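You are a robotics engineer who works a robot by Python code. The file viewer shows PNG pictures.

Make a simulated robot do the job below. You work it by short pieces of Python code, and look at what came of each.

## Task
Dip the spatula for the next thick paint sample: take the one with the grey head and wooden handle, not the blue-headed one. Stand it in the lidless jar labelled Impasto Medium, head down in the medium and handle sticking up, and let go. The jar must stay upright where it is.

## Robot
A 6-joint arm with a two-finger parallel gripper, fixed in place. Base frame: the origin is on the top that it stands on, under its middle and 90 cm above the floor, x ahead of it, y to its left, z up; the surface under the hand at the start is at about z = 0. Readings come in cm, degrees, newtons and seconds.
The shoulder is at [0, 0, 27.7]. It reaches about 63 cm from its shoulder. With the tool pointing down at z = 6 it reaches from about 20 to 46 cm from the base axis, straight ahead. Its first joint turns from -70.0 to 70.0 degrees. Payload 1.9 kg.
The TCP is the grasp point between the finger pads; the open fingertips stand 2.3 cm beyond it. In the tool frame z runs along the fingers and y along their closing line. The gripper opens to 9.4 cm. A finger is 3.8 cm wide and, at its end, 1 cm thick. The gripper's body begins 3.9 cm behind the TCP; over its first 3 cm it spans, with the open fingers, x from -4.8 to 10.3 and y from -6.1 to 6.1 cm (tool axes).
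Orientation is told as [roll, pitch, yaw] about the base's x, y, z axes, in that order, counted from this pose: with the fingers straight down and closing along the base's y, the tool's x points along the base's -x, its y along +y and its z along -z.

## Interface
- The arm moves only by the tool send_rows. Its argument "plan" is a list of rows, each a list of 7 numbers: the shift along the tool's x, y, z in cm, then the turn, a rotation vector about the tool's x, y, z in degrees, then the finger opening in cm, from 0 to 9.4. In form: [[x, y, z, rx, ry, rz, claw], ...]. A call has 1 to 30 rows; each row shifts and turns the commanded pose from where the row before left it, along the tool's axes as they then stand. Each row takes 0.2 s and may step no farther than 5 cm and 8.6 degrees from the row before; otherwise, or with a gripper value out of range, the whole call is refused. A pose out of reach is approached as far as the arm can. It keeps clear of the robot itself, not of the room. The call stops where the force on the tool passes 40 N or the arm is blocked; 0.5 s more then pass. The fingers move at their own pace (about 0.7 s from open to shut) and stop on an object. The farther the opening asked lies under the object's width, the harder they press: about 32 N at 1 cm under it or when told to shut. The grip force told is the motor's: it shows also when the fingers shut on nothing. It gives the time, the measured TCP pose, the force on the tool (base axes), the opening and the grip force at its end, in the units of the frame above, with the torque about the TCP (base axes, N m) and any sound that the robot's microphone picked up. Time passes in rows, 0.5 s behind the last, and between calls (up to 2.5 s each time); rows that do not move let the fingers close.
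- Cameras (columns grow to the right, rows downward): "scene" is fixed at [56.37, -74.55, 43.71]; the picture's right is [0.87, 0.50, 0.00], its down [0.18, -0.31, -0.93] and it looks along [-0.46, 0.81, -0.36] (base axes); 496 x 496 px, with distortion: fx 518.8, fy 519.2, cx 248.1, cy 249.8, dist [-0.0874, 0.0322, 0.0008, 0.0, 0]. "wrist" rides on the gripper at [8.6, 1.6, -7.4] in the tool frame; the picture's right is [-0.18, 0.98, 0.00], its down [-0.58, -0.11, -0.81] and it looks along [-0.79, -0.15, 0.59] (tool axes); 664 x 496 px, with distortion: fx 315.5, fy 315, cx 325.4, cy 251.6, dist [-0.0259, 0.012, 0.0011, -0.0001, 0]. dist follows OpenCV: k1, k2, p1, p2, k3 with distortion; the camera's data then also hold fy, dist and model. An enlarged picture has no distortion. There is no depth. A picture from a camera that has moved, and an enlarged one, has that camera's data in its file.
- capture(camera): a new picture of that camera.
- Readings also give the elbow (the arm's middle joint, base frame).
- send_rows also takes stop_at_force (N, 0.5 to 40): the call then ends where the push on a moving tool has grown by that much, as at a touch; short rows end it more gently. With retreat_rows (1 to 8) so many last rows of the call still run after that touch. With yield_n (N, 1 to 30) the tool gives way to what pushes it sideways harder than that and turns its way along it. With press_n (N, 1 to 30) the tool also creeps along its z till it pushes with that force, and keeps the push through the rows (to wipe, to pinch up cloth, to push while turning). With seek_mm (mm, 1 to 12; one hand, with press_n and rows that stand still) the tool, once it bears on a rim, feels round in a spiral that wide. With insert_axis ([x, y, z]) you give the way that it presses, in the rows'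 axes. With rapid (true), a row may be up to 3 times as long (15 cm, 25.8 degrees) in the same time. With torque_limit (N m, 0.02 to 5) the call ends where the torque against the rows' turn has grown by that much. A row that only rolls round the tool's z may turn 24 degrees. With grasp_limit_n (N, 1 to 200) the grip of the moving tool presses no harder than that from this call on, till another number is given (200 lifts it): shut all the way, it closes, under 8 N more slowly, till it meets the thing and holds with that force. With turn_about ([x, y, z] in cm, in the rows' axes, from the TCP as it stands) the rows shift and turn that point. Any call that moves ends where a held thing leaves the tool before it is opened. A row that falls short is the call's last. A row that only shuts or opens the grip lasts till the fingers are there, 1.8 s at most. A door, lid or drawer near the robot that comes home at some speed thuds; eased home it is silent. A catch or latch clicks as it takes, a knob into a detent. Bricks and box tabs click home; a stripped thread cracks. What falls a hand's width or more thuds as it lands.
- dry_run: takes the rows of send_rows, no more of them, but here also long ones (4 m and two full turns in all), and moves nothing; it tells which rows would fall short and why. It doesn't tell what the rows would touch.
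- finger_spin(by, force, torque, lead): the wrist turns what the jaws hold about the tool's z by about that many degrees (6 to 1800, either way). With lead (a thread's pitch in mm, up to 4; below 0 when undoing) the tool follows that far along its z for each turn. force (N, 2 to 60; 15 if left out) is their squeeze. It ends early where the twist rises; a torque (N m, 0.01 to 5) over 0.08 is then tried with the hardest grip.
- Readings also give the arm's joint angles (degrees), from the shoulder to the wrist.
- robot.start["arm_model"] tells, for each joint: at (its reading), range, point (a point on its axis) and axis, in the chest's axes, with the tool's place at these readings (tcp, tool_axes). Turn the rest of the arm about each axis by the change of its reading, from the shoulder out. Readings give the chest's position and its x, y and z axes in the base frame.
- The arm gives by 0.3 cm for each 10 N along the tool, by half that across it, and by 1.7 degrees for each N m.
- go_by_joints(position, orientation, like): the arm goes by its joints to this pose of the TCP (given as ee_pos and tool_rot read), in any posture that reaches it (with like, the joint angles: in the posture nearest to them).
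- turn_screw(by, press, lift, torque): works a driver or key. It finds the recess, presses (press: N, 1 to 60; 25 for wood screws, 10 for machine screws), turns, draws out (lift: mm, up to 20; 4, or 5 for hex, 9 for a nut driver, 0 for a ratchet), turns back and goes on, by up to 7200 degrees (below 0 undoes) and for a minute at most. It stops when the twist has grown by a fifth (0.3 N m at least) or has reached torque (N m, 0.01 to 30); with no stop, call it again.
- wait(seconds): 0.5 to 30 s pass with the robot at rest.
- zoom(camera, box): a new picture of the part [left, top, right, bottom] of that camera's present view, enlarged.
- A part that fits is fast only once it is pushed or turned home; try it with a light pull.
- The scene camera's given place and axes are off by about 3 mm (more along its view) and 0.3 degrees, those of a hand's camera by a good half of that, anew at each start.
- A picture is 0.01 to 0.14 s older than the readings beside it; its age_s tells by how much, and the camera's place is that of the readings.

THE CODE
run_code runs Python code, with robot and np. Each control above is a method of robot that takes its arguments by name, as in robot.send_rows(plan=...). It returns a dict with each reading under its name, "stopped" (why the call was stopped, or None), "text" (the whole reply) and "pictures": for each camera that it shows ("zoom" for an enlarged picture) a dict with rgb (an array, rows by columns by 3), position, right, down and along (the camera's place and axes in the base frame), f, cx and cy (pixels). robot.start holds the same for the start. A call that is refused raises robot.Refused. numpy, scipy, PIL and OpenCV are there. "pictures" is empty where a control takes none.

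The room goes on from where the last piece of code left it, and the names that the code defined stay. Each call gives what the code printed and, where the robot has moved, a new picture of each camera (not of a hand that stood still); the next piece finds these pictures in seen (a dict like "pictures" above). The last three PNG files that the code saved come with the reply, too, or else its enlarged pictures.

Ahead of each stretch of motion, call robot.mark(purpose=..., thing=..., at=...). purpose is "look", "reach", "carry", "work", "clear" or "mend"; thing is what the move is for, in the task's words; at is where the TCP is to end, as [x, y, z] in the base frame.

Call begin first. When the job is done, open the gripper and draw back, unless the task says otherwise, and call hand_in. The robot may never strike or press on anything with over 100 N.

Request:
begin()

```text
The code runs in /workdir/runs/start0.
time: 0.0
ee_pos: [22.94, -14.64, 34.87]
tool_rot: [0.0, 0.0, 0.0]
force: [0.1, 0.2, -0.1]
wrist_torque: [0.0, -0.01, 0.04]
width: 9.4
finger_force: 0.1
joint angles: [32.5, 10.0, 0.0, 90.1, -28.9, 95.7, -61.5]
elbow: [5.92, -3.51, 52.85]
chest position: [0.03, -0.11, 27.65]
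chest axes: [[1.0, 0.0004, 0.0], [-0.0004, 1.0, 0.0], [0.0, 0.0, 1.0]]
at 0 s; pictures: scene, wrist
```

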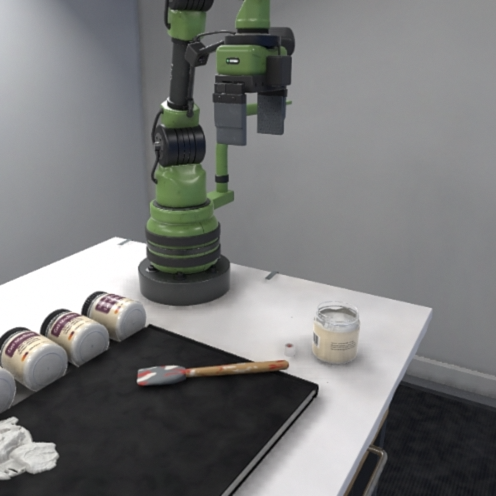

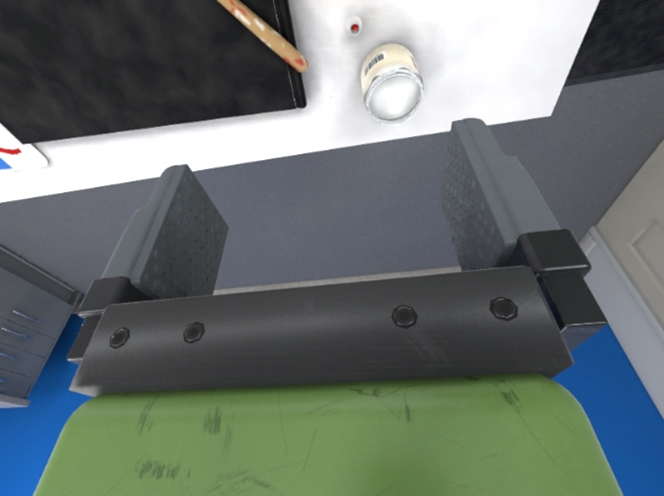

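```python
s=robot.start
print({k:v for k,v in s.items() if k not in('pictures','text')})
for c,p in s['pictures'].items():
    print(c,{k:v for k,v in p.items() if k!='rgb'})
z1=robot.zoom(camera='scene',box=[120,290,310,480])
z2=robot.zoom(camera='scene',box=[290,285,380,375])
z3=robot.zoom(camera='scene',box=[0,260,200,460])
```

```text
{'stopped': None, 'time': 0.0, 'ee_pos': [22.94, -14.64, 34.87], 'tool_rot': [0.0, 0.0, 0.0], 'force': [0.1, 0.2, -0.1], 'wrist_torque': [0.0, -0.01, 0.04], 'width': 9.4, 'finger_force': 0.1, 'joint angles': [32.5, 10.0, 0.0, 90.1, -28.9, 95.7, -61.5], 'elbow': [5.92, -3.51, 52.85], 'chest position': [0.03, -0.11, 27.65], 'chest axes': [[1.0, 0.0004, 0.0], [-0.0004, 1.0, 0.0], [0.0, 0.0, 1.0]], 'arm_model': {'at': [32.53, 9.99, 0.0, 90.09, -28.93, 95.72, -61.46], 'range': [[-68.0, 68.0], [-84.0, 118.0], [0.0, 0.0], [2.0, 147.0], [-164.0, 164.0], [-164.0, 164.0], [-172.0, 172.0]], 'point': [[0.0, 0.0, -10.7], [0.0, 0.0, 0.0], [1.13, -0.72, 7.61], [5.79, -3.69, 24.95], [11.52, -7.35, 26.21], [22.95, -14.64, 23.8], [22.95, -14.64, 17.8]], 'axis': [[0.0, 0.0, -1.0], [0.5377, 0.8432, 0.0], [0.0, 0.0, 0.0], [0.5377, 0.8432, 0.0], [0.8301, -0.5294, -0.175], [0.7609, 0.4136, -0.5], [0.0004, -0.0003, -1.0]], 'slides': [False, False, False, False, False, False, False], 'tcp': [22.96, -14.64, 7.1], 'tool_axes': [[-1.0, 0.0, -0.0004], [0.0, 1.0, -0.0003], [0.0004, -0.0003, -1.0]]}}
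scene {'position': array([ 56.37, -74.55,  43.71]), 'right': array([0.8679, 0.4967, 0.    ]), 'down': array([ 0.1789, -0.3126, -0.9329]), 'along': array([-0.4634,  0.8097, -0.3602]), 'f': 518.8, 'cx': 248.1, 'cy': 249.8, 'fy': 519.2, 'dist': array([-0.0874,  0.0322,  0.0008,  0.    ,  0.    ]), 'model': 'radial', 'age_s': 0.042}
wrist {'position': array([ 14.33, -13.04,  42.24]), 'right': array([1.841e-01, 9.829e-01, 9.000e-04]), 'down': array([ 0.581 , -0.1095,  0.8065]), 'along': array([ 0.7928, -0.148 , -0.5912]), 'f': 315.5, 'cx': 325.4, 'cy': 251.6, 'fy': 315.0, 'dist': array([-0.0259,  0.012 ,  0.0011, -0.0001,  0.    ]), 'model': 'radial', 'age_s': 0.021}
at 0 s; pictures: 002_zoom.png, 003_zoom.png, 004_zoom.png
```

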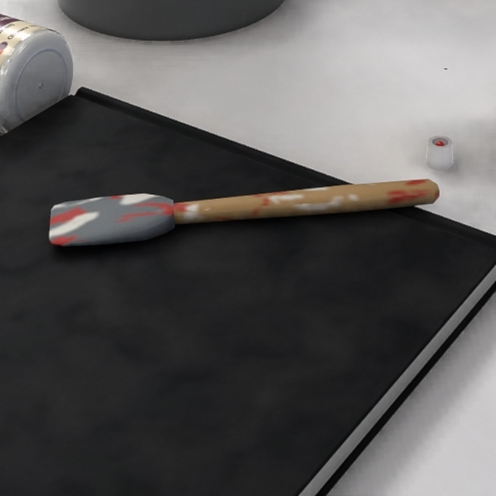

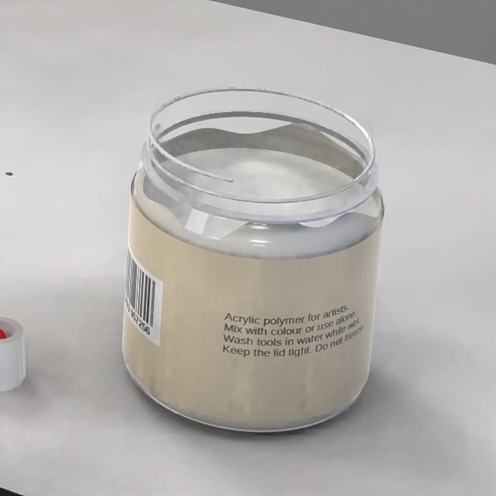

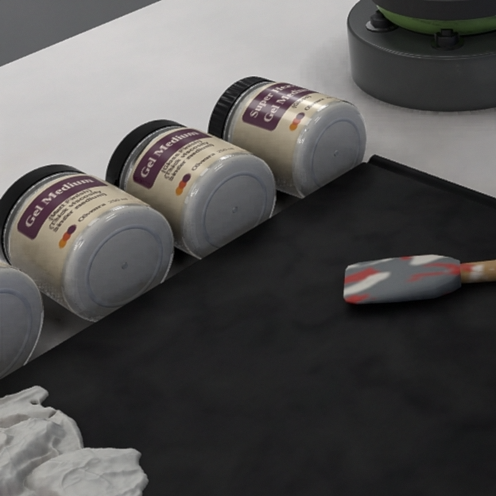

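```python
import cv2
from PIL import Image
def ray(p,u,v):
    K=np.array([[p['f'],0,p['cx']],[0,p.get('fy',p['f']),p['cy']],[0,0,1]])
    d=p.get('dist',None)
    d=np.zeros(5) if d is None else np.array(d,float)
    x,y=cv2.undistortPoints(np.array([[[u,v]]],float),K,d)[0,0]
    r=np.array(p['along'])+x*np.array(p['right'])+y*np.array(p['down'])
    return np.array(p['position'],float),r/np.linalg.norm(r)
def onz(p,u,v,z):
    o,r=ray(p,u,v); return o+r*(z-o[2])/r[2]
def proj(p,P):
    P=np.atleast_2d(np.array(P,float))-np.array(p['position'])
    R=np.array([p['right'],p['down'],p['along']])
    K=np.array([[p['f'],0,p['cx']],[0,p.get('fy',p['f']),p['cy']],[0,0,1]])
    d=p.get('dist',None)
    d=np.zeros(5) if d is None else np.array(d,float)
    return cv2.projectPoints((P@R.T).reshape(-1,1,3),np.zeros(3),np.zeros(3),K,d)[0].reshape(-1,2)
def tri(*rs):
    A=np.zeros((3,3));b=np.zeros(3)
    for o,r in rs:
        M=np.eye(3)-np.outer(r,r);A+=M;b+=M@o
    P=np.linalg.solve(A,b)
    return P,[round(float(np.linalg.norm(np.cross(P-o,r))),2) for o,r in rs]
np.set_printoptions(precision=2,suppress=True)
S0=s['pictures']['scene'];W0=s['pictures']['wrist']
Z1=z1['pictures']['zoom'];Z2=z2['pictures']['zoom']
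print({k:v for k,v in Z1.items() if k!='rgb'})
w1=robot.zoom(camera='wrist',box=[200,0,360,120])['pictures']['zoom']
w2=robot.zoom(camera='wrist',box=[330,30,460,130])['pictures']['zoom']
w3=robot.zoom(camera='wrist',box=[0,90,160,210])['pictures']['zoom']
print({k:v for k,v in w1.items() if k!='rgb'}, w1['rgb'].shape)
```

```text
{'position': array([ 56.37, -74.55,  43.71]), 'right': array([0.87, 0.5 , 0.  ]), 'down': array([ 0.18, -0.31, -0.93]), 'along': array([-0.46,  0.81, -0.36]), 'f': 1322.6, 'cx': 334.4, 'cy': -102.5, 'age_s': 0.042}
{'position': array([ 14.33, -13.04,  42.24]), 'right': array([0.18, 0.98, 0.  ]), 'down': array([ 0.58, -0.11,  0.81]), 'along': array([ 0.79, -0.15, -0.59]), 'f': 1271.9, 'cx': 517.7, 'cy': 1032.5, 'age_s': 0.021} (498, 664, 3)
at 0 s; pictures: 005_zoom.png, 006_zoom.png, 007_zoom.png
```

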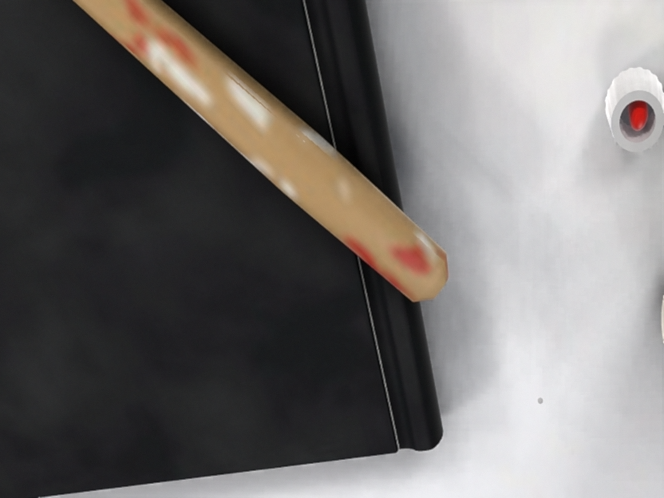

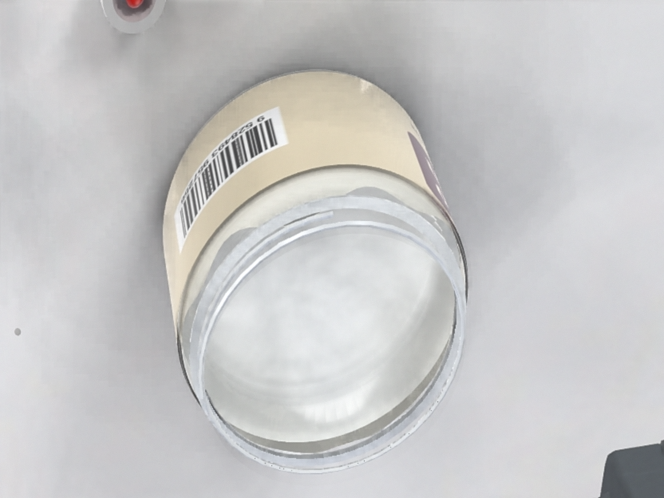

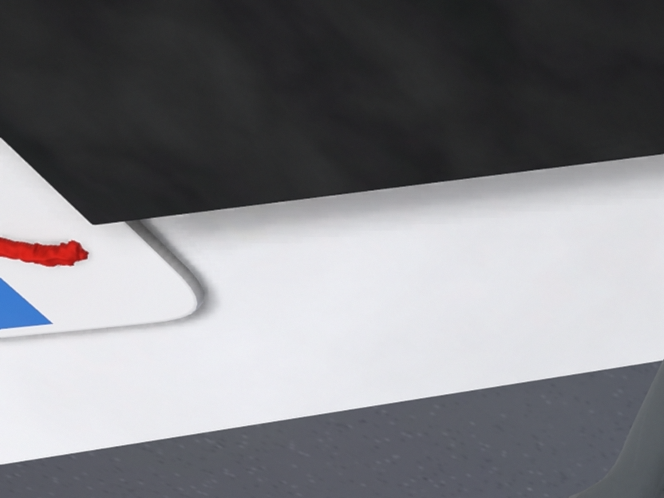

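```python
print('handle end',tri(ray(Z1,437,191),ray(w1,436,281)))
print('cap',tri(ray(Z1,440,142),ray(w1,638,119)))
print('book corner',tri(ray(S0,318,386),ray(w1,438,445)))
for z in (2,2.5,3,3.5):
    print(z,'head tip',onz(Z1,51,208,z),onz(Z1,50,243,z),'neck',onz(Z1,175,213,z),'end',onz(Z1,437,191,z), 'w', onz(w1,118,0,z),onz(w1,436,281,z))
from scipy.optimize import least_squares
rimS=[(150,128),(160,105),(200,91),(250,88),(300,96),(345,114),(370,138),(374,155),(360,181),(320,197),(270,202),(220,194),(180,175),(157,151)]
rimW=[(201,375),(212,320),(250,265),(300,233),(350,222),(400,232),(440,264),(460,305),(455,360),(430,410),(385,453),(325,472),(270,465),(225,435)]
for z in (6,7,8,9,10):
    out=[]
    for p,pts in ((Z2,rimS),(w2,rimW)):
        P=np.array([onz(p,u,v,z) for u,v in pts])
        r=least_squares(lambda c:np.hypot(P[:,0]-c[0],P[:,1]-c[1])-c[2],[*P[:,:2].mean(0),3.5])
        out.append((r.x,round(np.std(r.fun),2)))
    print(z,out)
print('jar bottom front',onz(Z2,245,433,0))
print('table corner',onz(S0,432,308,0),onz(W0,551,116,0),tri(ray(S0,432,308),ray(W0,551,116)))
print('book',onz(S0,150,324,2),onz(S0,318,386,2),onz(S0,222,495,2),onz(W0,22,143,2))
print('jars',onz(S0,130,322,3.5),onz(S0,90,345,3.5),onz(S0,45,367,3.5),onz(S0,25,445,3))
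```

```text
handle end (array([ 30.59, -18.41,   2.77]), [0.09, 0.09])
cap (array([ 27.93, -12.22,   1.76]), [0.01, 0.01])
book corner (array([ 35.8 , -19.71,   1.86]), [0.02, 0.02])
2 head tip [ 12.63 -29.19   2.  ] [ 14.7  -31.64   2.  ] neck [ 18.77 -26.22   2.  ] end [ 30.16 -17.28   2.  ] w [ 22.83 -24.92   2.  ] [ 30.82 -18.56   2.  ]
2.5 head tip [ 13.16 -29.73   2.5 ] [ 15.2  -32.16   2.5 ] neck [ 19.22 -26.8    2.5 ] end [ 30.48 -17.96   2.5 ] w [ 22.73 -24.78   2.5 ] [ 30.62 -18.49   2.5 ]
3 head tip [ 13.68 -30.28   3.  ] [ 15.7  -32.67   3.  ] neck [ 19.67 -27.38   3.  ] end [ 30.79 -18.65   3.  ] w [ 22.62 -24.63   3.  ] [ 30.41 -18.42   3.  ]
3.5 head tip [ 14.21 -30.82   3.5 ] [ 16.2  -33.19   3.5 ] neck [ 20.12 -27.96   3.5 ] end [ 31.11 -19.34   3.5 ] w [ 22.52 -24.48   3.5 ] [ 30.21 -18.35   3.5 ]
6 [(array([32.97, -5.71,  3.3 ]), np.float64(0.13)), (array([34.86, -8.48,  3.09]), np.float64(0.02))]
7 [(array([33.59, -7.54,  3.21]), np.float64(0.13)), (array([34.29, -8.61,  3.  ]), np.float64(0.02))]
8 [(array([34.21, -9.36,  3.13]), np.float64(0.12)), (array([33.72, -8.73,  2.92]), np.float64(0.02))]
9 [(array([ 34.83, -11.19,   3.04]), np.float64(0.12)), (array([33.16, -8.86,  2.83]), np.float64(0.02))]
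10 [(array([ 35.45, -13.01,   2.95]), np.float64(0.12)), (array([32.59, -8.98,  2.75]), np.float64(0.02))]
jar bottom front [ 34.91 -11.01   0.  ]
table corner [44.   14.81  0.  ] [44.44 14.39  0.  ] (array([44.12, 14.1 ,  0.38]), [0.04, 0.04])
book [  5.5  -17.95   2.  ] [ 35.85 -19.92   2.  ] [ 34.61 -41.85   2.  ] [ 33.14 -62.17   2.  ]
jars [  4.16 -21.1    3.5 ] [  3.74 -29.37   3.5 ] [  2.6  -36.72   3.5 ] [ 12.4  -47.97   3.  ]
at 0 s; pictures: none, as the robot has not moved
```

```python
from scipy.spatial.transform import Rotation as Rot, Slerp
am=s['arm_model']; chest=np.array(s['chest position'])
q0=np.array(am['at']); rng=np.array(am['range'])
R0=np.array([[-1,0,0],[0,1,0],[0,0,-1.]])
def fk(q):
    R=np.eye(3);t=np.zeros(3);pts=[]
    for i in range(7):
        a=np.array(am['axis'][i]);p=np.array(am['point'][i])
        pts.append(R@p+t+chest)
        if np.linalg.norm(a)<.5: continue
        Ri=Rot.from_rotvec(a/np.linalg.norm(a)*np.radians(q[i]-q0[i])).as_matrix()
        t=R@(p-Ri@p)+t;R=R@Ri
    return R@np.array(am['tcp'])+t+chest,R@np.array(am['tool_axes']).T,pts
idx=[0,1,3,4,5,6]
def ik(P,R,q):
    def f(x):
        qq=np.zeros(7);qq[idx]=x;p,r,_=fk(qq)
        return np.r_[p-P,20*Rot.from_matrix(r@R.T).as_rotvec()]
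    r=least_squares(f,np.clip(np.array(q)[idx],rng[idx,0]+.01,rng[idx,1]-.01),bounds=(rng[idx,0],rng[idx,1]))
    qq=np.zeros(7);qq[idx]=r.x
    return qq,np.linalg.norm(r.fun)
def Rof(rpy): return Rot.from_euler('xyz',rpy,degrees=True).as_matrix()@R0
def rpyof(R): return Rot.from_matrix(R@R0.T).as_euler('xyz',degrees=True)
def Rtool(az,pitch):
    # az: azimuth of head->handle end; pitch>0: tool z leans toward az
    e=np.array([np.cos(np.radians(az)),np.sin(np.radians(az)),0]);Z=np.array([0,0,1.]);p=np.radians(pitch)
    z=-Z*np.cos(p)+e*np.sin(p);x=e*np.cos(p)+Z*np.sin(p)
    return np.array([x,np.cross(z,x),z]).T
def trace(Pa,Ra,Pb,Rb,q,n=8,show=True):
    sl=Slerp([0,1],Rot.from_matrix([Ra,Rb]))
    for t in np.linspace(0,1,n+1)[1:]:
        q,e=ik(Pa+(Pb-Pa)*t,sl(t).as_matrix(),q)
        if show: print(round(t,2),q,round(e,3))
    return q
P0=np.array(s['ee_pos'])
Rg=Rtool(37.5,-25);Pg=np.array([26.3,-21.7,5.2])
print(rpyof(Rg))
q=trace(P0,R0,Pg-Rg[:,2]*8,Rg,q0)
q=trace(Pg-Rg[:,2]*8,Rg,Pg,Rg,q,2)
qg=q
for az in (37.5,10,-15):
    print(az)
    Rf=Rtool(az,60)
    q=trace(Pg+[0,0,6],Rg,np.array([33,-9,27.]),Rf,qg)
    q=trace(np.array([33,-9,27.]),Rf,np.array([35,-8,17.]),Rtool(az,50),q,2)
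za=robot.zoom(camera='scene',box=[130,335,215,420])['pictures']['zoom']
zb=robot.zoom(camera='scene',box=[210,325,295,410])['pictures']['zoom']
zc=robot.zoom(camera='scene',box=[170,10,320,160])['pictures']['zoom']
```

```text
[   0.   -25.  -142.5]
0.12 [ 30.81  10.92   0.    96.55 -27.08  82.84 -36.1 ] 0.0
0.25 [ 28.88  13.64   0.   101.24 -27.94  72.13 -10.34] 0.0
0.38 [ 26.91  17.94   0.   103.87 -31.16  64.45  15.7 ] 0.0
0.5 [ 25.19  23.65   0.   104.23 -35.69  60.1   41.11] 0.0
0.62 [ 23.95  30.44   0.   102.24 -40.07  58.91  64.51] 0.0
0.75 [ 23.3   37.93   0.    97.98 -43.14  60.3   84.92] 0.0
0.88 [ 23.26  45.84   0.    91.64 -44.54  63.55 102.2 ] 0.0
1.0 [ 23.78  53.98   0.    83.4  -44.59  68.14 116.88] 0.0
0.5 [ 26.08  58.53   0.    85.96 -45.13  59.7  122.01] 0.0
1.0 [ 28.47  63.94   0.    86.68 -46.88  52.63 126.91] 0.0
37.5
0.12 [ 29.88  46.72   0.    94.23 -32.77  53.89 112.05] 0.0
0.25 [ 31.62  40.98   0.    98.04 -18.15  49.41 101.8 ] 0.0
0.38 [ 33.55  36.21   0.   101.33  -2.34  47.3   89.1 ] 0.0
0.5 [ 35.5   32.38   0.   104.35  13.53  47.72  75.09] 0.0
0.62 [ 37.29  29.47   0.   107.26  28.21  50.52  61.12] 0.0
0.75 [ 38.69  27.45   0.   110.17  40.97  55.33  48.08] 0.0
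0.88 [ 39.48  26.25   0.   113.1   51.66  61.73  36.23] 0.0
1.0 [ 39.45  25.86   0.   115.99  60.49  69.41  25.44] 0.0
0.5 [ 35.87  33.38   0.   116.28  67.23  61.03  21.37] 0.0
1.0 [ 32.27  41.69   0.   114.47  74.42  53.62  17.65] 0.0
10
0.12 [ 29.51  46.19   0.    95.61 -33.9   51.84 117.91] 0.0
0.25 [ 30.7   39.62   0.   101.28 -20.15  43.93 113.75] 0.0
0.38 [ 31.94  33.74   0.   106.76  -3.29  37.01 105.7 ] 0.0
0.5 [ 33.05  28.59   0.   112.2   17.92  31.87  92.27] 0.0
0.62 [ 33.83  24.21   0.   117.64  43.33  29.77  73.13] 0.0
0.75 [ 34.01  20.67   0.   123.07  69.07  31.83  51.69] 0.0
0.88 [ 33.3   18.08   0.   128.38  90.39  37.97  32.86] 0.0
1.0 [ 31.32  16.56   0.   133.36 106.28  47.31  18.18] 0.0
0.5 [ 27.7   26.47   0.   132.63 116.57  46.43   7.76] 0.0
1.0 [ 24.31  36.8    0.   129.46 125.05  45.61   0.35] 0.0
-15
0.12 [ 28.97  45.88   0.    96.62 -35.62  50.56 123.6 ] 0.0
0.25 [ 29.37  38.82   0.   103.55 -24.61  40.4  126.56] 0.0
0.38 [ 29.47  32.31   0.   110.41 -11.41  29.95 127.14] 0.0
0.5 [ 29.04  26.46   0.   117.18   7.81  19.45 121.68] 0.0
0.62 [ 27.77  21.38   0.   123.75  49.76  10.63  92.92] 0.0
0.75 [ 25.27  17.27   0.   129.92 124.29  12.3   26.99] 0.0
0.88 [ 21.14  14.4    0.   135.33 155.87  23.69   0.14] 0.0
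1.0 [ 17.15  13.2    0.   139.62 164.    38.41  -5.82] 0.58
0.5 [ 15.74  24.63   0.   138.32 164.    44.65  -8.57] 0.833
1.0 [ 14.43  36.     0.   134.47 164.    47.86  -9.5 ] 1.066
at 0 s; pictures: 008_zoom.png, 009_zoom.png, 010_zoom.png
```

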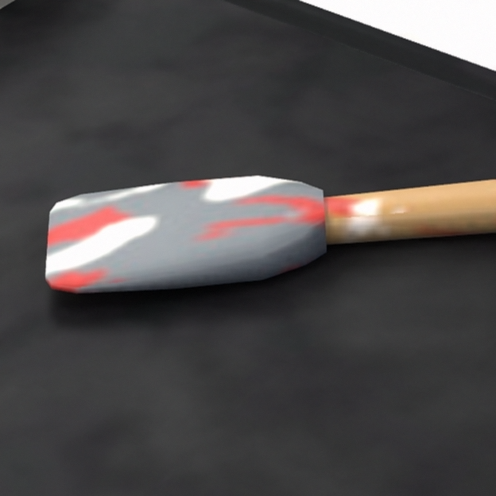

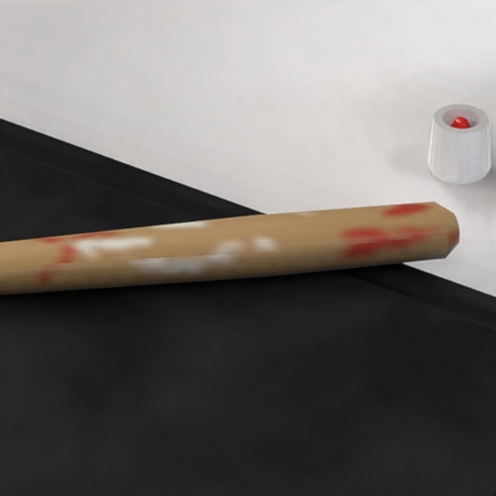

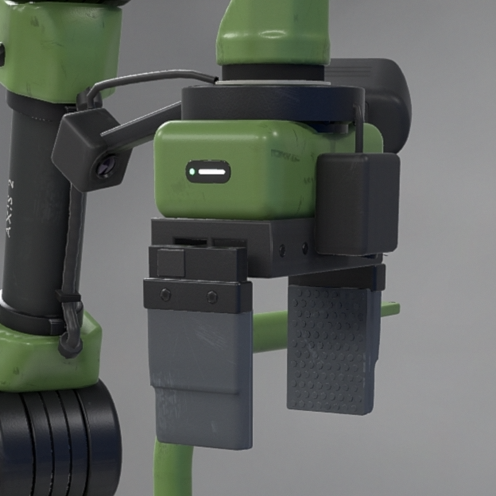

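```python
wl=robot.zoom(camera='wrist',box=[385,40,445,85])['pictures']['zoom']
Image.fromarray(wl['rgb']).rotate(180).save('label.png')
# handle axis: intersect the two midplanes
def plane(p,a,b):
    o,r1=ray(p,*a);_,r2=ray(p,*b);n=np.cross(r1,r2);return o,n/np.linalg.norm(n)
def hit(p,u,v,pl):
    o,r=ray(p,u,v);return o+r*((pl[0]-o)@pl[1])/(r@pl[1])
plW=plane(w1,(118,0),(432,277))
for nm,p,u,v in(('end',zb,459,231),('b400',zb,400,233),('b250',zb,250,246),('b0',zb,0,268),('neck',za,326,221),('headmid',za,260,228),('tip',za,48,243)):
    print(nm,hit(p,u,v,plW))
print('book top corner',tri(ray(S0,315.5,387.5),ray(w1,397,452)))
zd=robot.zoom(camera='scene',box=[255,345,338,428])['pictures']['zoom']
```

```text
end [ 30.75 -18.27   2.72]
b400 [ 29.6  -19.15   2.8 ]
b250 [ 26.73 -21.44   2.8 ]
b0 [ 22.05 -25.17   2.81]
neck [ 19.5  -27.21   2.79]
headmid [ 18.29 -28.19   2.77]
tip [ 14.44 -31.22   2.85]
book top corner (array([ 35.73, -20.93,   2.29]), [0.17, 0.17])
at 0 s; pictures: label.png
```

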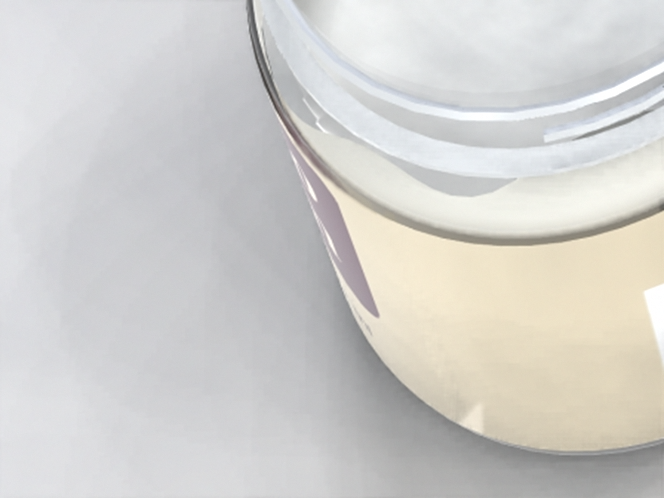

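```python
def rows_from(Pa,Ra,poses):
    rows=[]
    for P,R,w in poses:
        d=Ra.T@(P-Pa);rv=Rot.from_matrix(Ra.T@R).as_rotvec(degrees=True)
        rows.append([*map(float,d),*map(float,rv),float(w)]);Pa,Ra=P,R
    return rows
def ease(n,k=4):
    v=np.array([min(1,(i+1)/(k+1),(n-i)/(k+1)) for i in range(n)]);return np.clip(np.cumsum(v)/v.sum(),0,1)
def bez(C,t):
    C=[np.array(c,float) for c in C]
    while len(C)>1: C=[a+(b-a)*t for a,b in zip(C[:-1],C[1:])]
    return C[0]
def chk(rows):
    r=np.array(rows);print(len(r),'rows; max step',np.linalg.norm(r[:,:3],axis=1).max().round(2),np.linalg.norm(r[:,3:6],axis=1).max().round(2))
AZ=38.5
Rg=Rtool(AZ,-20);Pg=np.array([25.85,-22.16,5.0]);Ppre=Pg+[0,0,4.5]
sl=Slerp([0,1],Rot.from_matrix([R0,Rg]))
poses=[(bez([P0,[Pg[0],Pg[1],26],Ppre],t),sl(t).as_matrix(),9.4+(4.5-9.4)*min(1,t*1.6)) for t in ease(21,3)]
rows=rows_from(P0,R0,poses);chk(rows)
dr=robot.dry_run(plan=rows);print(dr['text'])
```

```text
21 rows; max step 1.74 7.89
every row is in reach
at 0 s; pictures: scene, wrist
```

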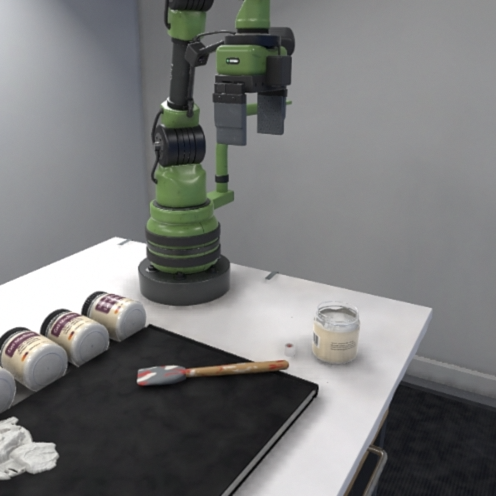

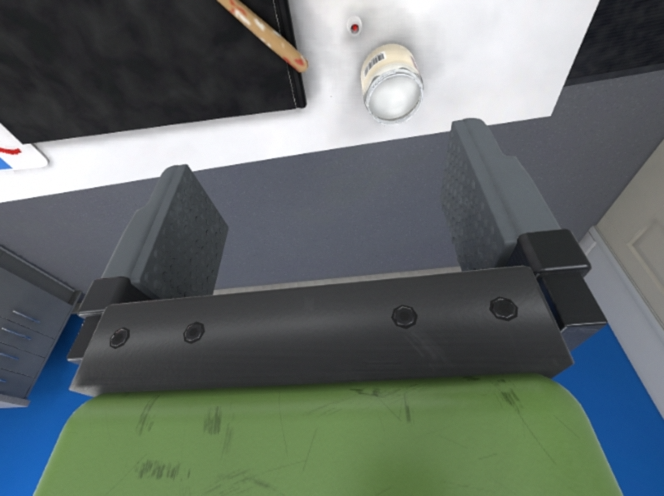

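```python
robot.mark(purpose='reach',thing='spatula with the grey head and wooden handle',at=Pg.tolist())
r=robot.send_rows(plan=rows);print(r['text'])
Pc,Rc=Ppre.copy(),Rg.copy()
print(Pc,rpyof(Rc))
```

```text
time: 4.8
ee_pos: [25.81, -22.09, 9.35]
tool_rot: [0.1, -20.0, -141.8]
force: [0.4, -0.5, 0.2]
wrist_torque: [-0.05, -0.01, 0.0]
width: 4.48
finger_force: 0.0
joint angles: [31.4, 54.4, 0.0, 92.5, -41.0, 50.8, 118.9]
elbow: [18.94, -11.65, 40.5]
joints allow a turn about the tool's z of: [50.0, -290.0]
chest position: [0.03, -0.11, 27.65]
chest axes: [[1.0, 0.0, 0.0], [0.0, 1.0, 0.0], [0.0, 0.0, 1.0]]
[ 25.85 -22.16   9.5 ] [   0.   -20.  -141.5]
at 5 s; pictures: scene, wrist
```

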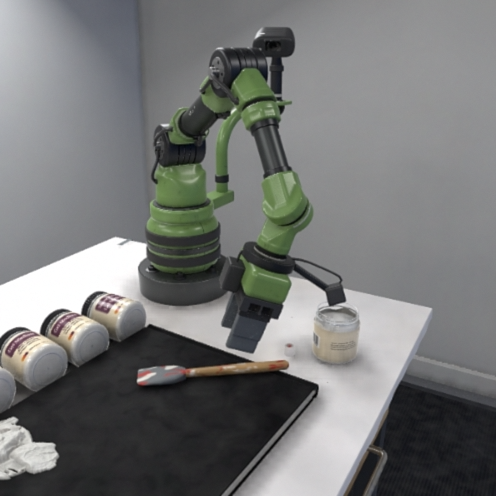

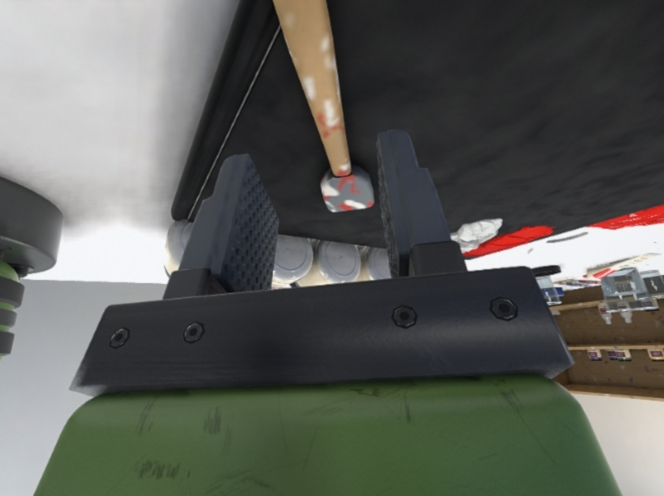

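```python
W1=seen['wrist'];S1=seen['scene']
Pm=np.array(r['ee_pos']);Rm=Rof(r['tool_rot'])
wa=robot.zoom(camera='wrist',box=[180,0,480,225])['pictures']['zoom']
sa=robot.zoom(camera='scene',box=[205,290,305,390])['pictures']['zoom']
wb=robot.zoom(camera='wrist',box=[440,180,664,348])['pictures']['zoom']
for nm,pt in(('near +x',[1.9,3.24,2.3]),('near -x',[-1.9,3.24,2.3]),('near in +x',[1.9,2.24,2.3]),('far in +x',[1.9,-2.24,2.3])):
    print(nm,Pm+Rm@pt,proj(sa,Pm+Rm@pt),proj(wa,Pm+Rm@pt))
```

```text
near +x [ 28.6  -24.02   6.54] [[251.54 330.73]] [[511.14 294.77]]
near -x [ 25.8  -26.23   7.84] [[115.95 298.89]] [[504.45 460.47]]
near in +x [ 27.98 -23.23   6.54] [[245.52 310.27]] [[447.54 305.06]]
far in +x [ 25.21 -19.72   6.54] [[220.43 225.03]] [[182.35 347.96]]
at 5 s; pictures: 017_zoom.png, 018_zoom.png, 019_zoom.png
```

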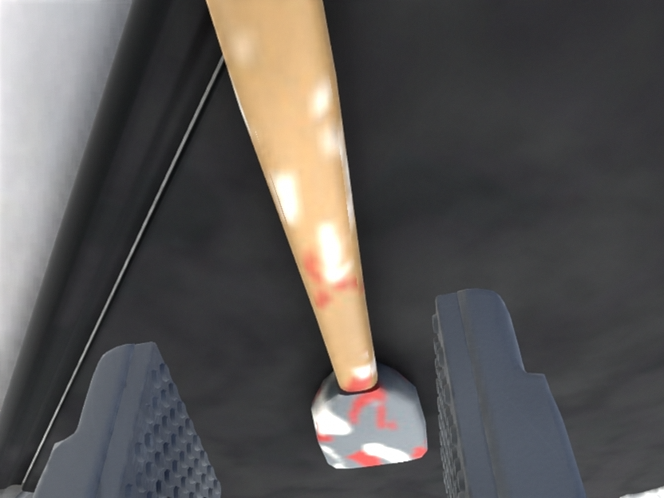

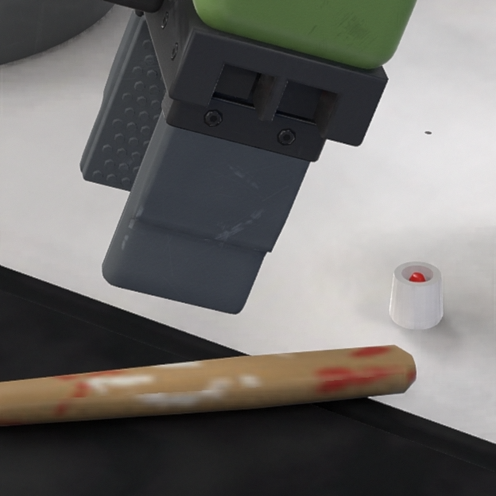

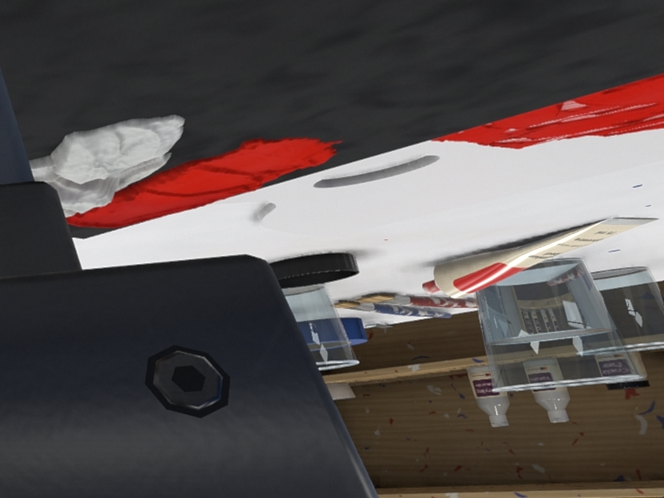

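```python
feat={'A':[(w1,180,78),(wa,331,253),(zb,116,244)],'B':[(w1,248,102),(wa,287,196),(zb,182,225)],'C':[(w1,288,187),(wa,320,99),(zb,265,243)]}
for k,v in feat.items():
    print(k,'w-w',tri(ray(*v[0]),ray(*v[1])),'w0-s',tri(ray(*v[0]),ray(*v[2])),'w1-s',tri(ray(*v[1]),ray(*v[2])))
wf1=robot.zoom(camera='wrist',box=[195,135,335,240])['pictures']['zoom']
wf2=robot.zoom(camera='wrist',box=[305,115,445,220])['pictures']['zoom']
sj=robot.zoom(camera='scene',box=[295,288,378,371])['pictures']['zoom']
```

```text
A w-w (array([ 24.42, -23.61,   2.7 ]), [0.23, 0.23]) w0-s (array([ 24.34, -23.66,   3.36]), [0.0, 0.0]) w1-s (array([ 24.3 , -23.31,   2.91]), [0.24, 0.24])
B w-w (array([ 25.31, -22.1 ,   2.54]), [0.22, 0.22]) w0-s (array([ 25.21, -22.13,   3.28]), [0.04, 0.04]) w1-s (array([ 25.24, -21.78,   2.85]), [0.27, 0.27])
C w-w (array([ 27.43, -21.73,   2.49]), [0.22, 0.22]) w0-s (array([ 27.28, -21.76,   3.25]), [0.04, 0.04]) w1-s (array([ 27.35, -21.41,   2.85]), [0.27, 0.27])
at 5 s; pictures: 020_zoom.png, 021_zoom.png, 022_zoom.png
```

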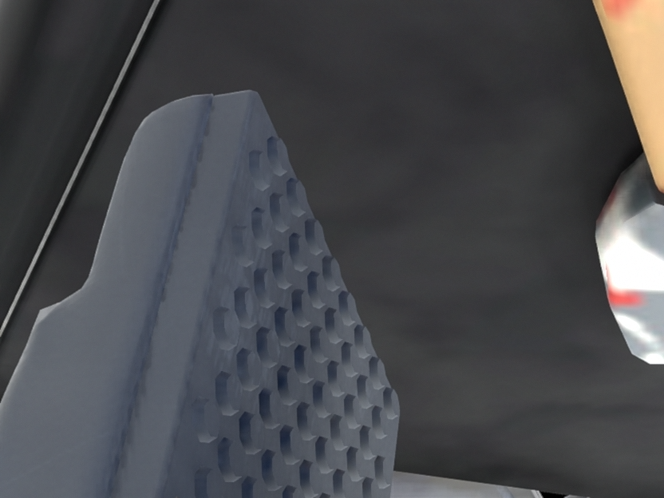

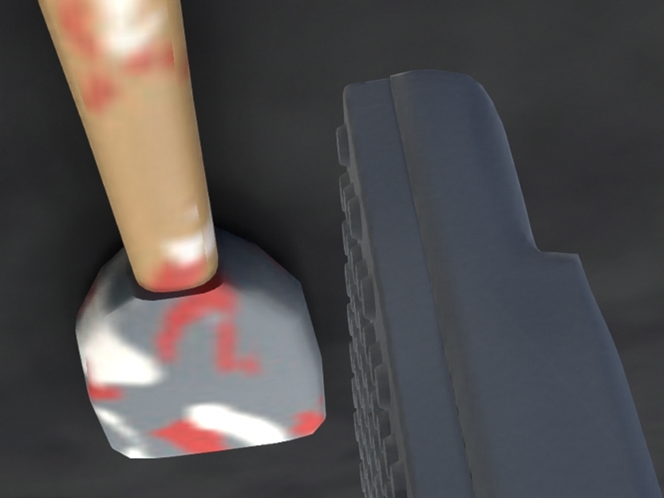

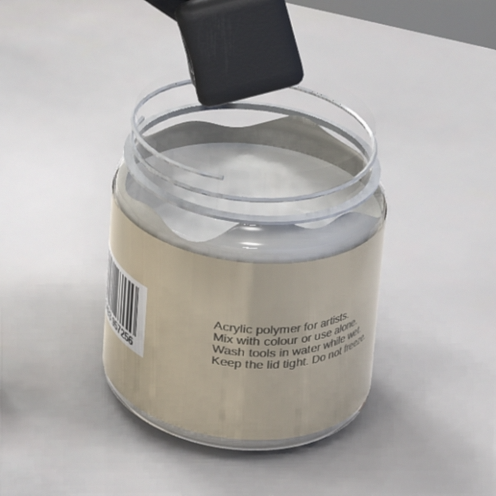

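```python
poseL=[(P0,R0),(Pm,Rm)]
def corr(p,kind,k,x):
    p=dict(p)
    if kind=='s':
        dR=Rot.from_rotvec(x[3:6],degrees=True).as_matrix();p['position']=p['position']+x[0:3]
    else:
        P,R=poseL[k];P2,R2=tpose(k,x)
        loc=R.T@(p['position']-P)+x[6:9]
        p['position']=P2+R2@loc
        dR=R2@Rot.from_rotvec(x[9:12],degrees=True).as_matrix()@R.T
    for a in('right','down','along'):p[a]=dR@p[a]
    return p
NP=6
def tpose(k,x):
    P,R=poseL[k];e=x[12+6*k:18+6*k]
    return P+e[:3],Rot.from_rotvec(e[3:],degrees=True).as_matrix()@R
world={'A':[(w1,'w',0,180,78,3),(wa,'w',1,331,253,4),(zb,'s',0,116,244,3)],
'B':[(w1,'w',0,248,102,3),(wa,'w',1,287,196,4),(zb,'s',0,182,225,4)],
'C':[(w1,'w',0,288,187,3),(wa,'w',1,320,99,3),(zb,'s',0,265,243,2)],
'end':[(w1,'w',0,438,282,4),(zb,'s',0,459,231,4)],
'cap':[(w1,'w',0,638,119,2),(zb,'s',0,460,117,2)],
'dot':[(w1,'w',0,540.5,400.5,1),(sa,'s',1,428,132.5,1)],
'corner':[(W0,'w',0,551,116,1),(S0,'s',0,432,308,1)]}
zknown={'dot':0,'corner':0}
# finger corners: (pic,kind,pose,u,v,sig,sx,sy,outer,width)
fing=[(zc,'s',0,157,443,2,1,-1,1,9.4),(zc,'s',0,252,447,2,-1,-1,0,9.4),(zc,'s',0,287,408,2,1,1,0,9.4),(zc,'s',0,366,415,2,-1,1,0,9.4),
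(sa,'s',1,238,316,3,1,1,1,4.48),(sa,'s',1,101,284,3,-1,1,1,4.48),(sa,'s',1,83,181,3,-1,-1,0,4.48),
(wf1,'w',1,257,89,4,1,-1,0,4.48),(wf1,'w',1,399,402,5,-1,-1,0,4.48),(wf2,'w',1,344,83,4,1,1,0,4.48)]
def solve():
    names=list(world);o=12+6*NP
    def res(x):
        out=[x[0:3]/.3,x[3:6]/.25,x[6:9]/.17,x[9:12]/.17]
        for k in range(NP): out+=[x[12+6*k:15+6*k]/.06,x[15+6*k:18+6*k]/.12]
        fx,fz,fi,ft=x[o:o+4];out.append([(fx-1.9)/.05,(fz-2.3)/.05,(fi-.05)/.1,(ft-1)/.1])
        for i,n in enumerate(names):
            X=x[o+4+3*i:o+7+3*i]
            for p,kd,k,u,v,sg in world[n]: out.append((proj(corr(p,kd,k,x),X)[0]-[u,v])/sg)
            if n in zknown: out.append([(X[2]-zknown[n])/.1])
        for p,kd,k,u,v,sg,sx,sy,ou,w in fing:
            P,R=tpose(k,x);X=P+R@[sx*fx,sy*(w/2+(ft if ou else fi)),fz]
            out.append((proj(corr(p,kd,k,x),X)[0]-[u,v])/sg)
        return np.concatenate(out)
    x0=np.r_[np.zeros(o),1.9,2.3,.05,1,np.concatenate([tri(*[ray(a[0],a[3],a[4]) for a in world[n]])[0] for n in names])]
    so=least_squares(res,x0,diff_step=None);x=so.x
    sd=np.sqrt(np.diag(np.linalg.inv(so.jac.T@so.jac)))
    print('chi2',2*so.cost,len(so.fun)-len(x));print('scene',x[:6],'wrist',x[6:12],'fing',x[o:o+4]);print(x[12:12+6*len(poseL)])
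    for i,n in enumerate(names):print(n,x[o+4+3*i:o+7+3*i],sd[o+4+3*i:o+7+3*i])
    return x
X=solve()
wac=corr(wa,'w',1,X);zbc=corr(zb,'s',0,X);zac=corr(za,'s',0,X)
plW=plane(wac,(265,0),(356,380))
for nm,p,u,v in(('end',zbc,459,231),('b400',zbc,400,233),('b250',zbc,250,246),('b0',zbc,0,268),('neck',zac,326,221),('headmid',zac,260,228),('tip',zac,48,243)):
    print(nm,hit(p,u,v,plW))
```

```text
chi2 5688.804642593522 35
scene [ 2.12 -2.5   0.06 -1.14 -0.15  0.23] wrist [ 0.11  0.36  0.31 -0.02  1.42  0.24] fing [2.02 3.31 0.24 1.49]
[-0.18  0.13 -0.49  0.09  0.58 -0.22  0.1  -0.03 -1.09  0.34 -0.07  0.  ]
A [ 23.66 -23.87  -0.55] [0.08 0.08 0.1 ]
B [ 24.5  -22.33  -0.72] [0.08 0.08 0.11]
C [ 27.07 -21.92  -0.57] [0.07 0.07 0.09]
end [ 30.52 -17.96  -1.56] [0.11 0.13 0.14]
cap [ 27.53 -11.42  -2.67] [0.08 0.1  0.11]
dot [ 30.63 -15.42   5.24] [0.07 0.07 0.07]
corner [43.72 14.47 -0.86] [0.17 0.22 0.09]
end [ 31.1  -18.12  -1.12]
b400 [ 29.89 -19.09  -1.01]
b250 [ 26.83 -21.49  -0.99]
b0 [ 21.82 -25.43  -0.97]
neck [ 19.08 -27.58  -0.98]
headmid [ 17.77 -28.6   -1.01]
tip [ 13.67 -31.85  -0.88]
at 5 s; pictures: none, as the robot has not moved
```

```python
del world['dot']
X=solve()
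wac=corr(wa,'w',1,X);zbc=corr(zb,'s',0,X);zac=corr(za,'s',0,X)
plW=plane(wac,(265,0),(356,380))
for nm,p,u,v in(('end',zbc,459,231),('b400',zbc,400,233),('b250',zbc,250,246),('b0',zbc,0,268),('neck',zac,326,221),('headmid',zac,260,228),('tip',zac,48,243)):
    h=hit(p,u,v,plW);print(nm,h,Rg.T@(h-Pg))
```

```text
chi2 13.734249578077224 33
scene [ 0.13 -0.06 -0.19  0.04 -0.26 -0.09] wrist [-0.19  0.29 -0.04  0.08 -0.04 -0.1 ] fing [1.89 2.3  0.13 0.95]
[ 0.02 -0.01  0.01 -0.07 -0.    0.02 -0.03  0.01 -0.    0.   -0.   -0.  ]
A [ 24.69 -23.56   3.02] [0.08 0.08 0.1 ]
B [ 25.57 -22.04   2.93] [0.08 0.08 0.11]
C [ 27.66 -21.66   2.92] [0.07 0.07 0.09]
end [ 31.05 -18.19   2.37] [0.1  0.12 0.14]
cap [ 28.27 -12.01   1.44] [0.08 0.09 0.11]
corner [44.55 14.58  0.  ] [0.17 0.22 0.09]
end [ 31.13 -18.22   2.43] [7.07 0.2  0.16]
b400 [ 29.99 -19.13   2.52] [5.66 0.2  0.58]
b250 [ 27.11 -21.39   2.5 ] [2.23 0.18 1.85]
b0 [ 22.39 -25.09   2.46] [-3.39  0.14  3.94]
neck [ 19.82 -27.11   2.41] [-6.44  0.12  5.1 ]
headmid [ 18.6  -28.06   2.36] [-7.89  0.11  5.68]
tip [ 14.74 -31.11   2.44] [-12.53   0.09   7.29]
at 5 s; pictures: none, as the robot has not moved
```

```python
e=np.array([np.cos(np.radians(AZ)),np.sin(np.radians(AZ)),0]);yv=Rg[:,1].copy()
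Pg=np.array([25.85,-22.16,4.83])+0.25*yv+0.3*e
robot.mark(purpose='reach',thing='spatula with the grey head and wooden handle',at=Pg.tolist())
poses=[(Pc+(Pg-Pc)*t,Rg,4.5-1.2*t) for t in ease(11,2)]
rows=rows_from(Pc,Rc,poses);chk(rows)
r=robot.send_rows(plan=rows,stop_at_force=4);print(r['text'])
if r['stopped'] is None and abs(r['force'][2])<3:
    Pc=Pg.copy()
    r=robot.send_rows(plan=[[0,0,0,0,0,0,0]]);print(r['text'])
```

```text
11 rows; max step 0.52 0.0
time: 7.9
ee_pos: [26.28, -22.09, 4.83]
tool_rot: [-0.1, -20.0, -141.4]
force: [-0.7, -0.2, 1.1]
wrist_torque: [-0.01, 0.0, 0.0]
width: 3.3
finger_force: 0.1
joint angles: [31.2, 63.3, 0.0, 88.1, -42.1, 46.3, 123.3]
elbow: [20.64, -12.53, 37.07]
joints allow a turn about the tool's z of: [50.0, -290.0]
chest position: [0.03, -0.11, 27.65]
chest axes: [[1.0, 0.0, 0.0], [0.0, 1.0, 0.0], [0.0, 0.0, 1.0]]
stopped in row 11: the force on the tool changed by as much as was asked; the commanded pose now lies on the row's line, as far along as the tool got
at 8 s; pictures: scene, wrist
```

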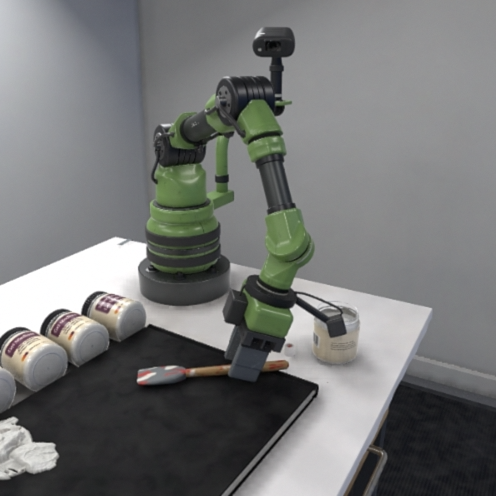

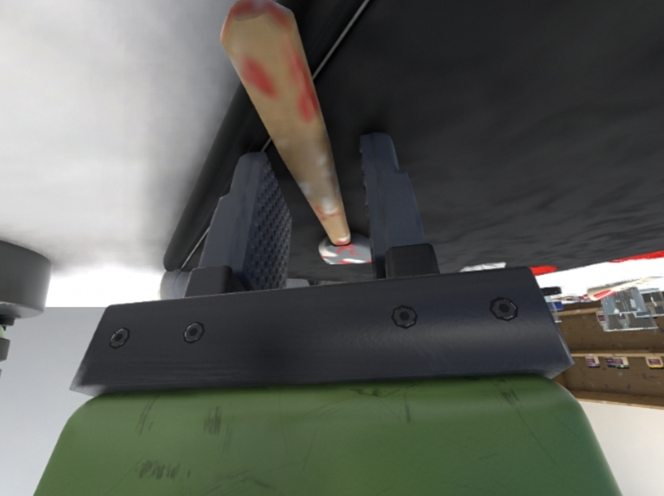

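```python
Pm2=np.array(r['ee_pos']);Rm2=Rof(r['tool_rot']);poseL.append((Pm2,Rm2))
wg=robot.zoom(camera='wrist',box=[200,100,440,280])['pictures']['zoom']
sg=robot.zoom(camera='scene',box=[210,320,295,405])['pictures']['zoom']
sh=robot.zoom(camera='scene',box=[295,288,378,371])['pictures']['zoom']
W2=seen['wrist']
print(tri(ray(corr(W2,'w',2,X),256,8),ray(zbc,459,231),ray(corr(w1,'w',0,X),438,282)))
```

```text
(array([ 31.09, -18.29,   2.4 ]), [0.11, 0.09, 0.11])
at 8 s; pictures: 025_zoom.png, 026_zoom.png, 027_zoom.png
```

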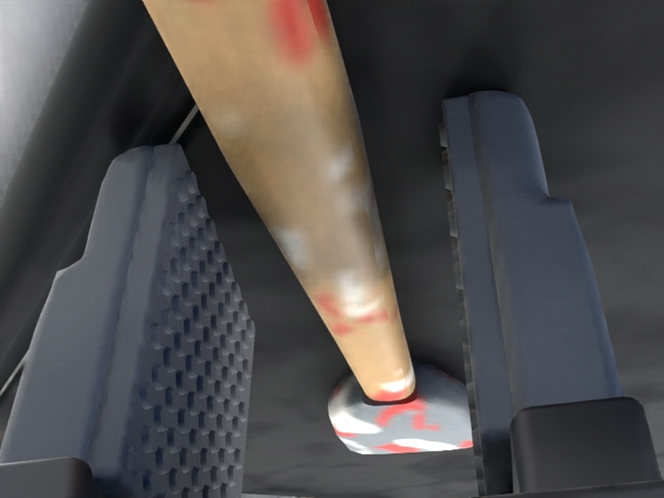

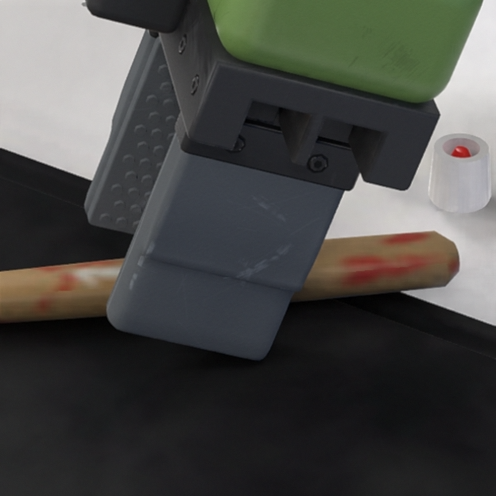

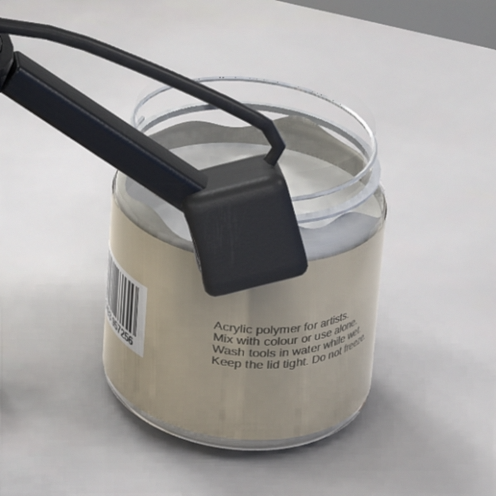

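```python
Pc=Pg+[0,0,0.02]
r=robot.send_rows(plan=[[0,0,0,0,0,0,0]]);print(r['text'])
wg=robot.zoom(camera='wrist',box=[200,100,440,280])['pictures']['zoom']
sg=robot.zoom(camera='scene',box=[125,280,305,460])['pictures']['zoom']
```

```text
time: 8.8
ee_pos: [26.28, -22.09, 4.83]
tool_rot: [-0.1, -20.0, -141.4]
force: [0.1, 0.3, 0.2]
mean force: [0.03, -0.15, 0.07]
wrist_torque: [-0.02, 0.02, 0.01]
width: 1.52
finger_force: 32.0
joint angles: [31.2, 63.3, 0.0, 88.1, -42.1, 46.3, 123.3]
elbow: [20.64, -12.53, 37.07]
joints allow a turn about the tool's z of: [50.0, -290.0]
chest position: [0.03, -0.11, 27.65]
chest axes: [[1.0, 0.0, 0.0], [0.0, 1.0, 0.0], [0.0, 0.0, 1.0]]
at 9 s; pictures: scene, wrist, 029_zoom.png, 030_zoom.png
```

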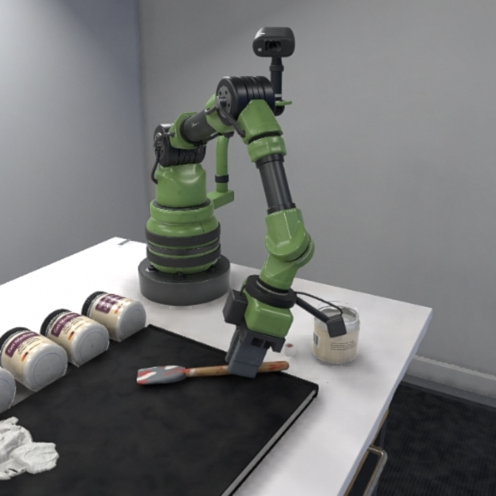

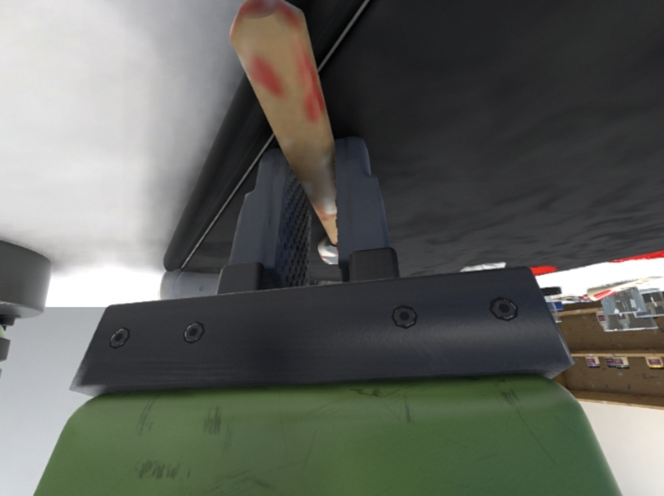

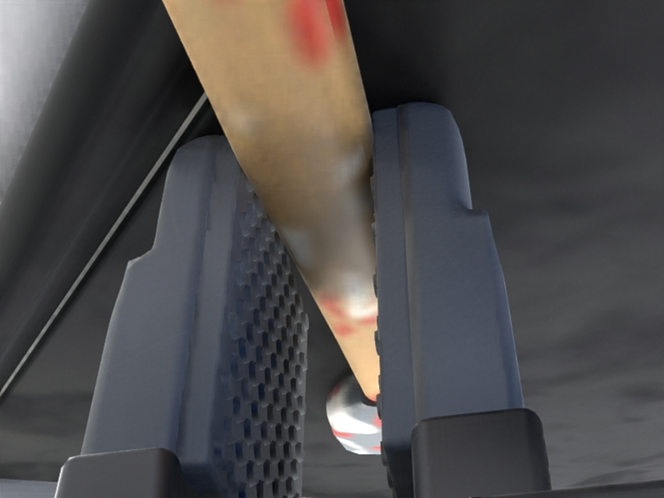

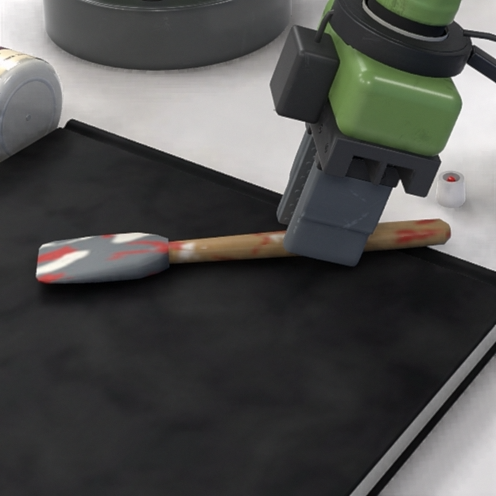

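```python
w2c=corr(w2,'w',0,X);Z2c=corr(Z2,'s',0,X);sjc=corr(sj,'s',0,X)
rimS=[(132,120),(150,96),(185,82),(240,79),(300,89),(345,108),(372,135),(376,152),(365,175),(335,191),(290,198)]
def f(c):
    out=[]
    for p,pts in((sjc,rimS),(w2c,rimW)):
        P=np.array([onz(p,u,v,c[2]) for u,v in pts]);out+=list(np.hypot(P[:,0]-c[0],P[:,1]-c[1])-c[3])
    return out
so=least_squares(f,[34,-8.7,7.5,3]);J=so.x;print(J,np.round(so.fun,2))
def circ(c,z,rad):
    a=np.linspace(0,2*np.pi,90);return np.c_[c[0]+rad*np.cos(a),c[1]+rad*np.sin(a),np.full(90,z)]
def draw(p,curves,name,k=2):
    im=cv2.resize(np.ascontiguousarray(p['rgb']),None,fx=k,fy=k,interpolation=cv2.INTER_CUBIC)
    for C,col in curves:
        for u,v in proj(p,C): cv2.circle(im,(int(round((u+.5)*k-.5)),int(round((v+.5)*k-.5))),1,col,-1)
    Image.fromarray(im).save(name)
cur=[(circ(J,J[2],J[3]),(255,0,0)),(circ(J,0.4,3.35),(0,160,0)),(circ(J,5.5,3.35),(0,0,255))]
draw(Z2c,cur,'o1.png');draw(w2c,cur,'o2.png')
wf2c=corr(wf2,'w',1,X)
print('head width',np.linalg.norm(onz(wf2c,76,332,2.45)-onz(wf2c,304,290,2.45)),'tip',np.linalg.norm(onz(wf2c,110,445,2.45)-onz(wf2c,326,415,2.45)))
sgc=corr(sg,'s',0,X);plT=(Pm2,Rm2[:,1])
tipT=Rm2.T@(hit(sgc,37,262,plT)-Pm2);endT=Rm2.T@(hit(sgc,450,232,plT)-Pm2);print(tipT,endT,np.linalg.norm(tipT-endT))
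```

```text
[34.35 -8.42  7.29  3.04] [ 0.08  0.16  0.21  0.09 -0.02 -0.08 -0.09 -0.05  0.08  0.17  0.19 -0.07
 -0.1  -0.09 -0.08 -0.07 -0.07 -0.07 -0.01 -0.04 -0.02  0.05 -0.01 -0.08
 -0.08]
head width 3.4998312222675505 tip 3.8808980620814233
[-13.04   0.     7.06] [6.68 0.   0.23] 20.865322273216044
at 9 s; pictures: o1.png, o2.png
```

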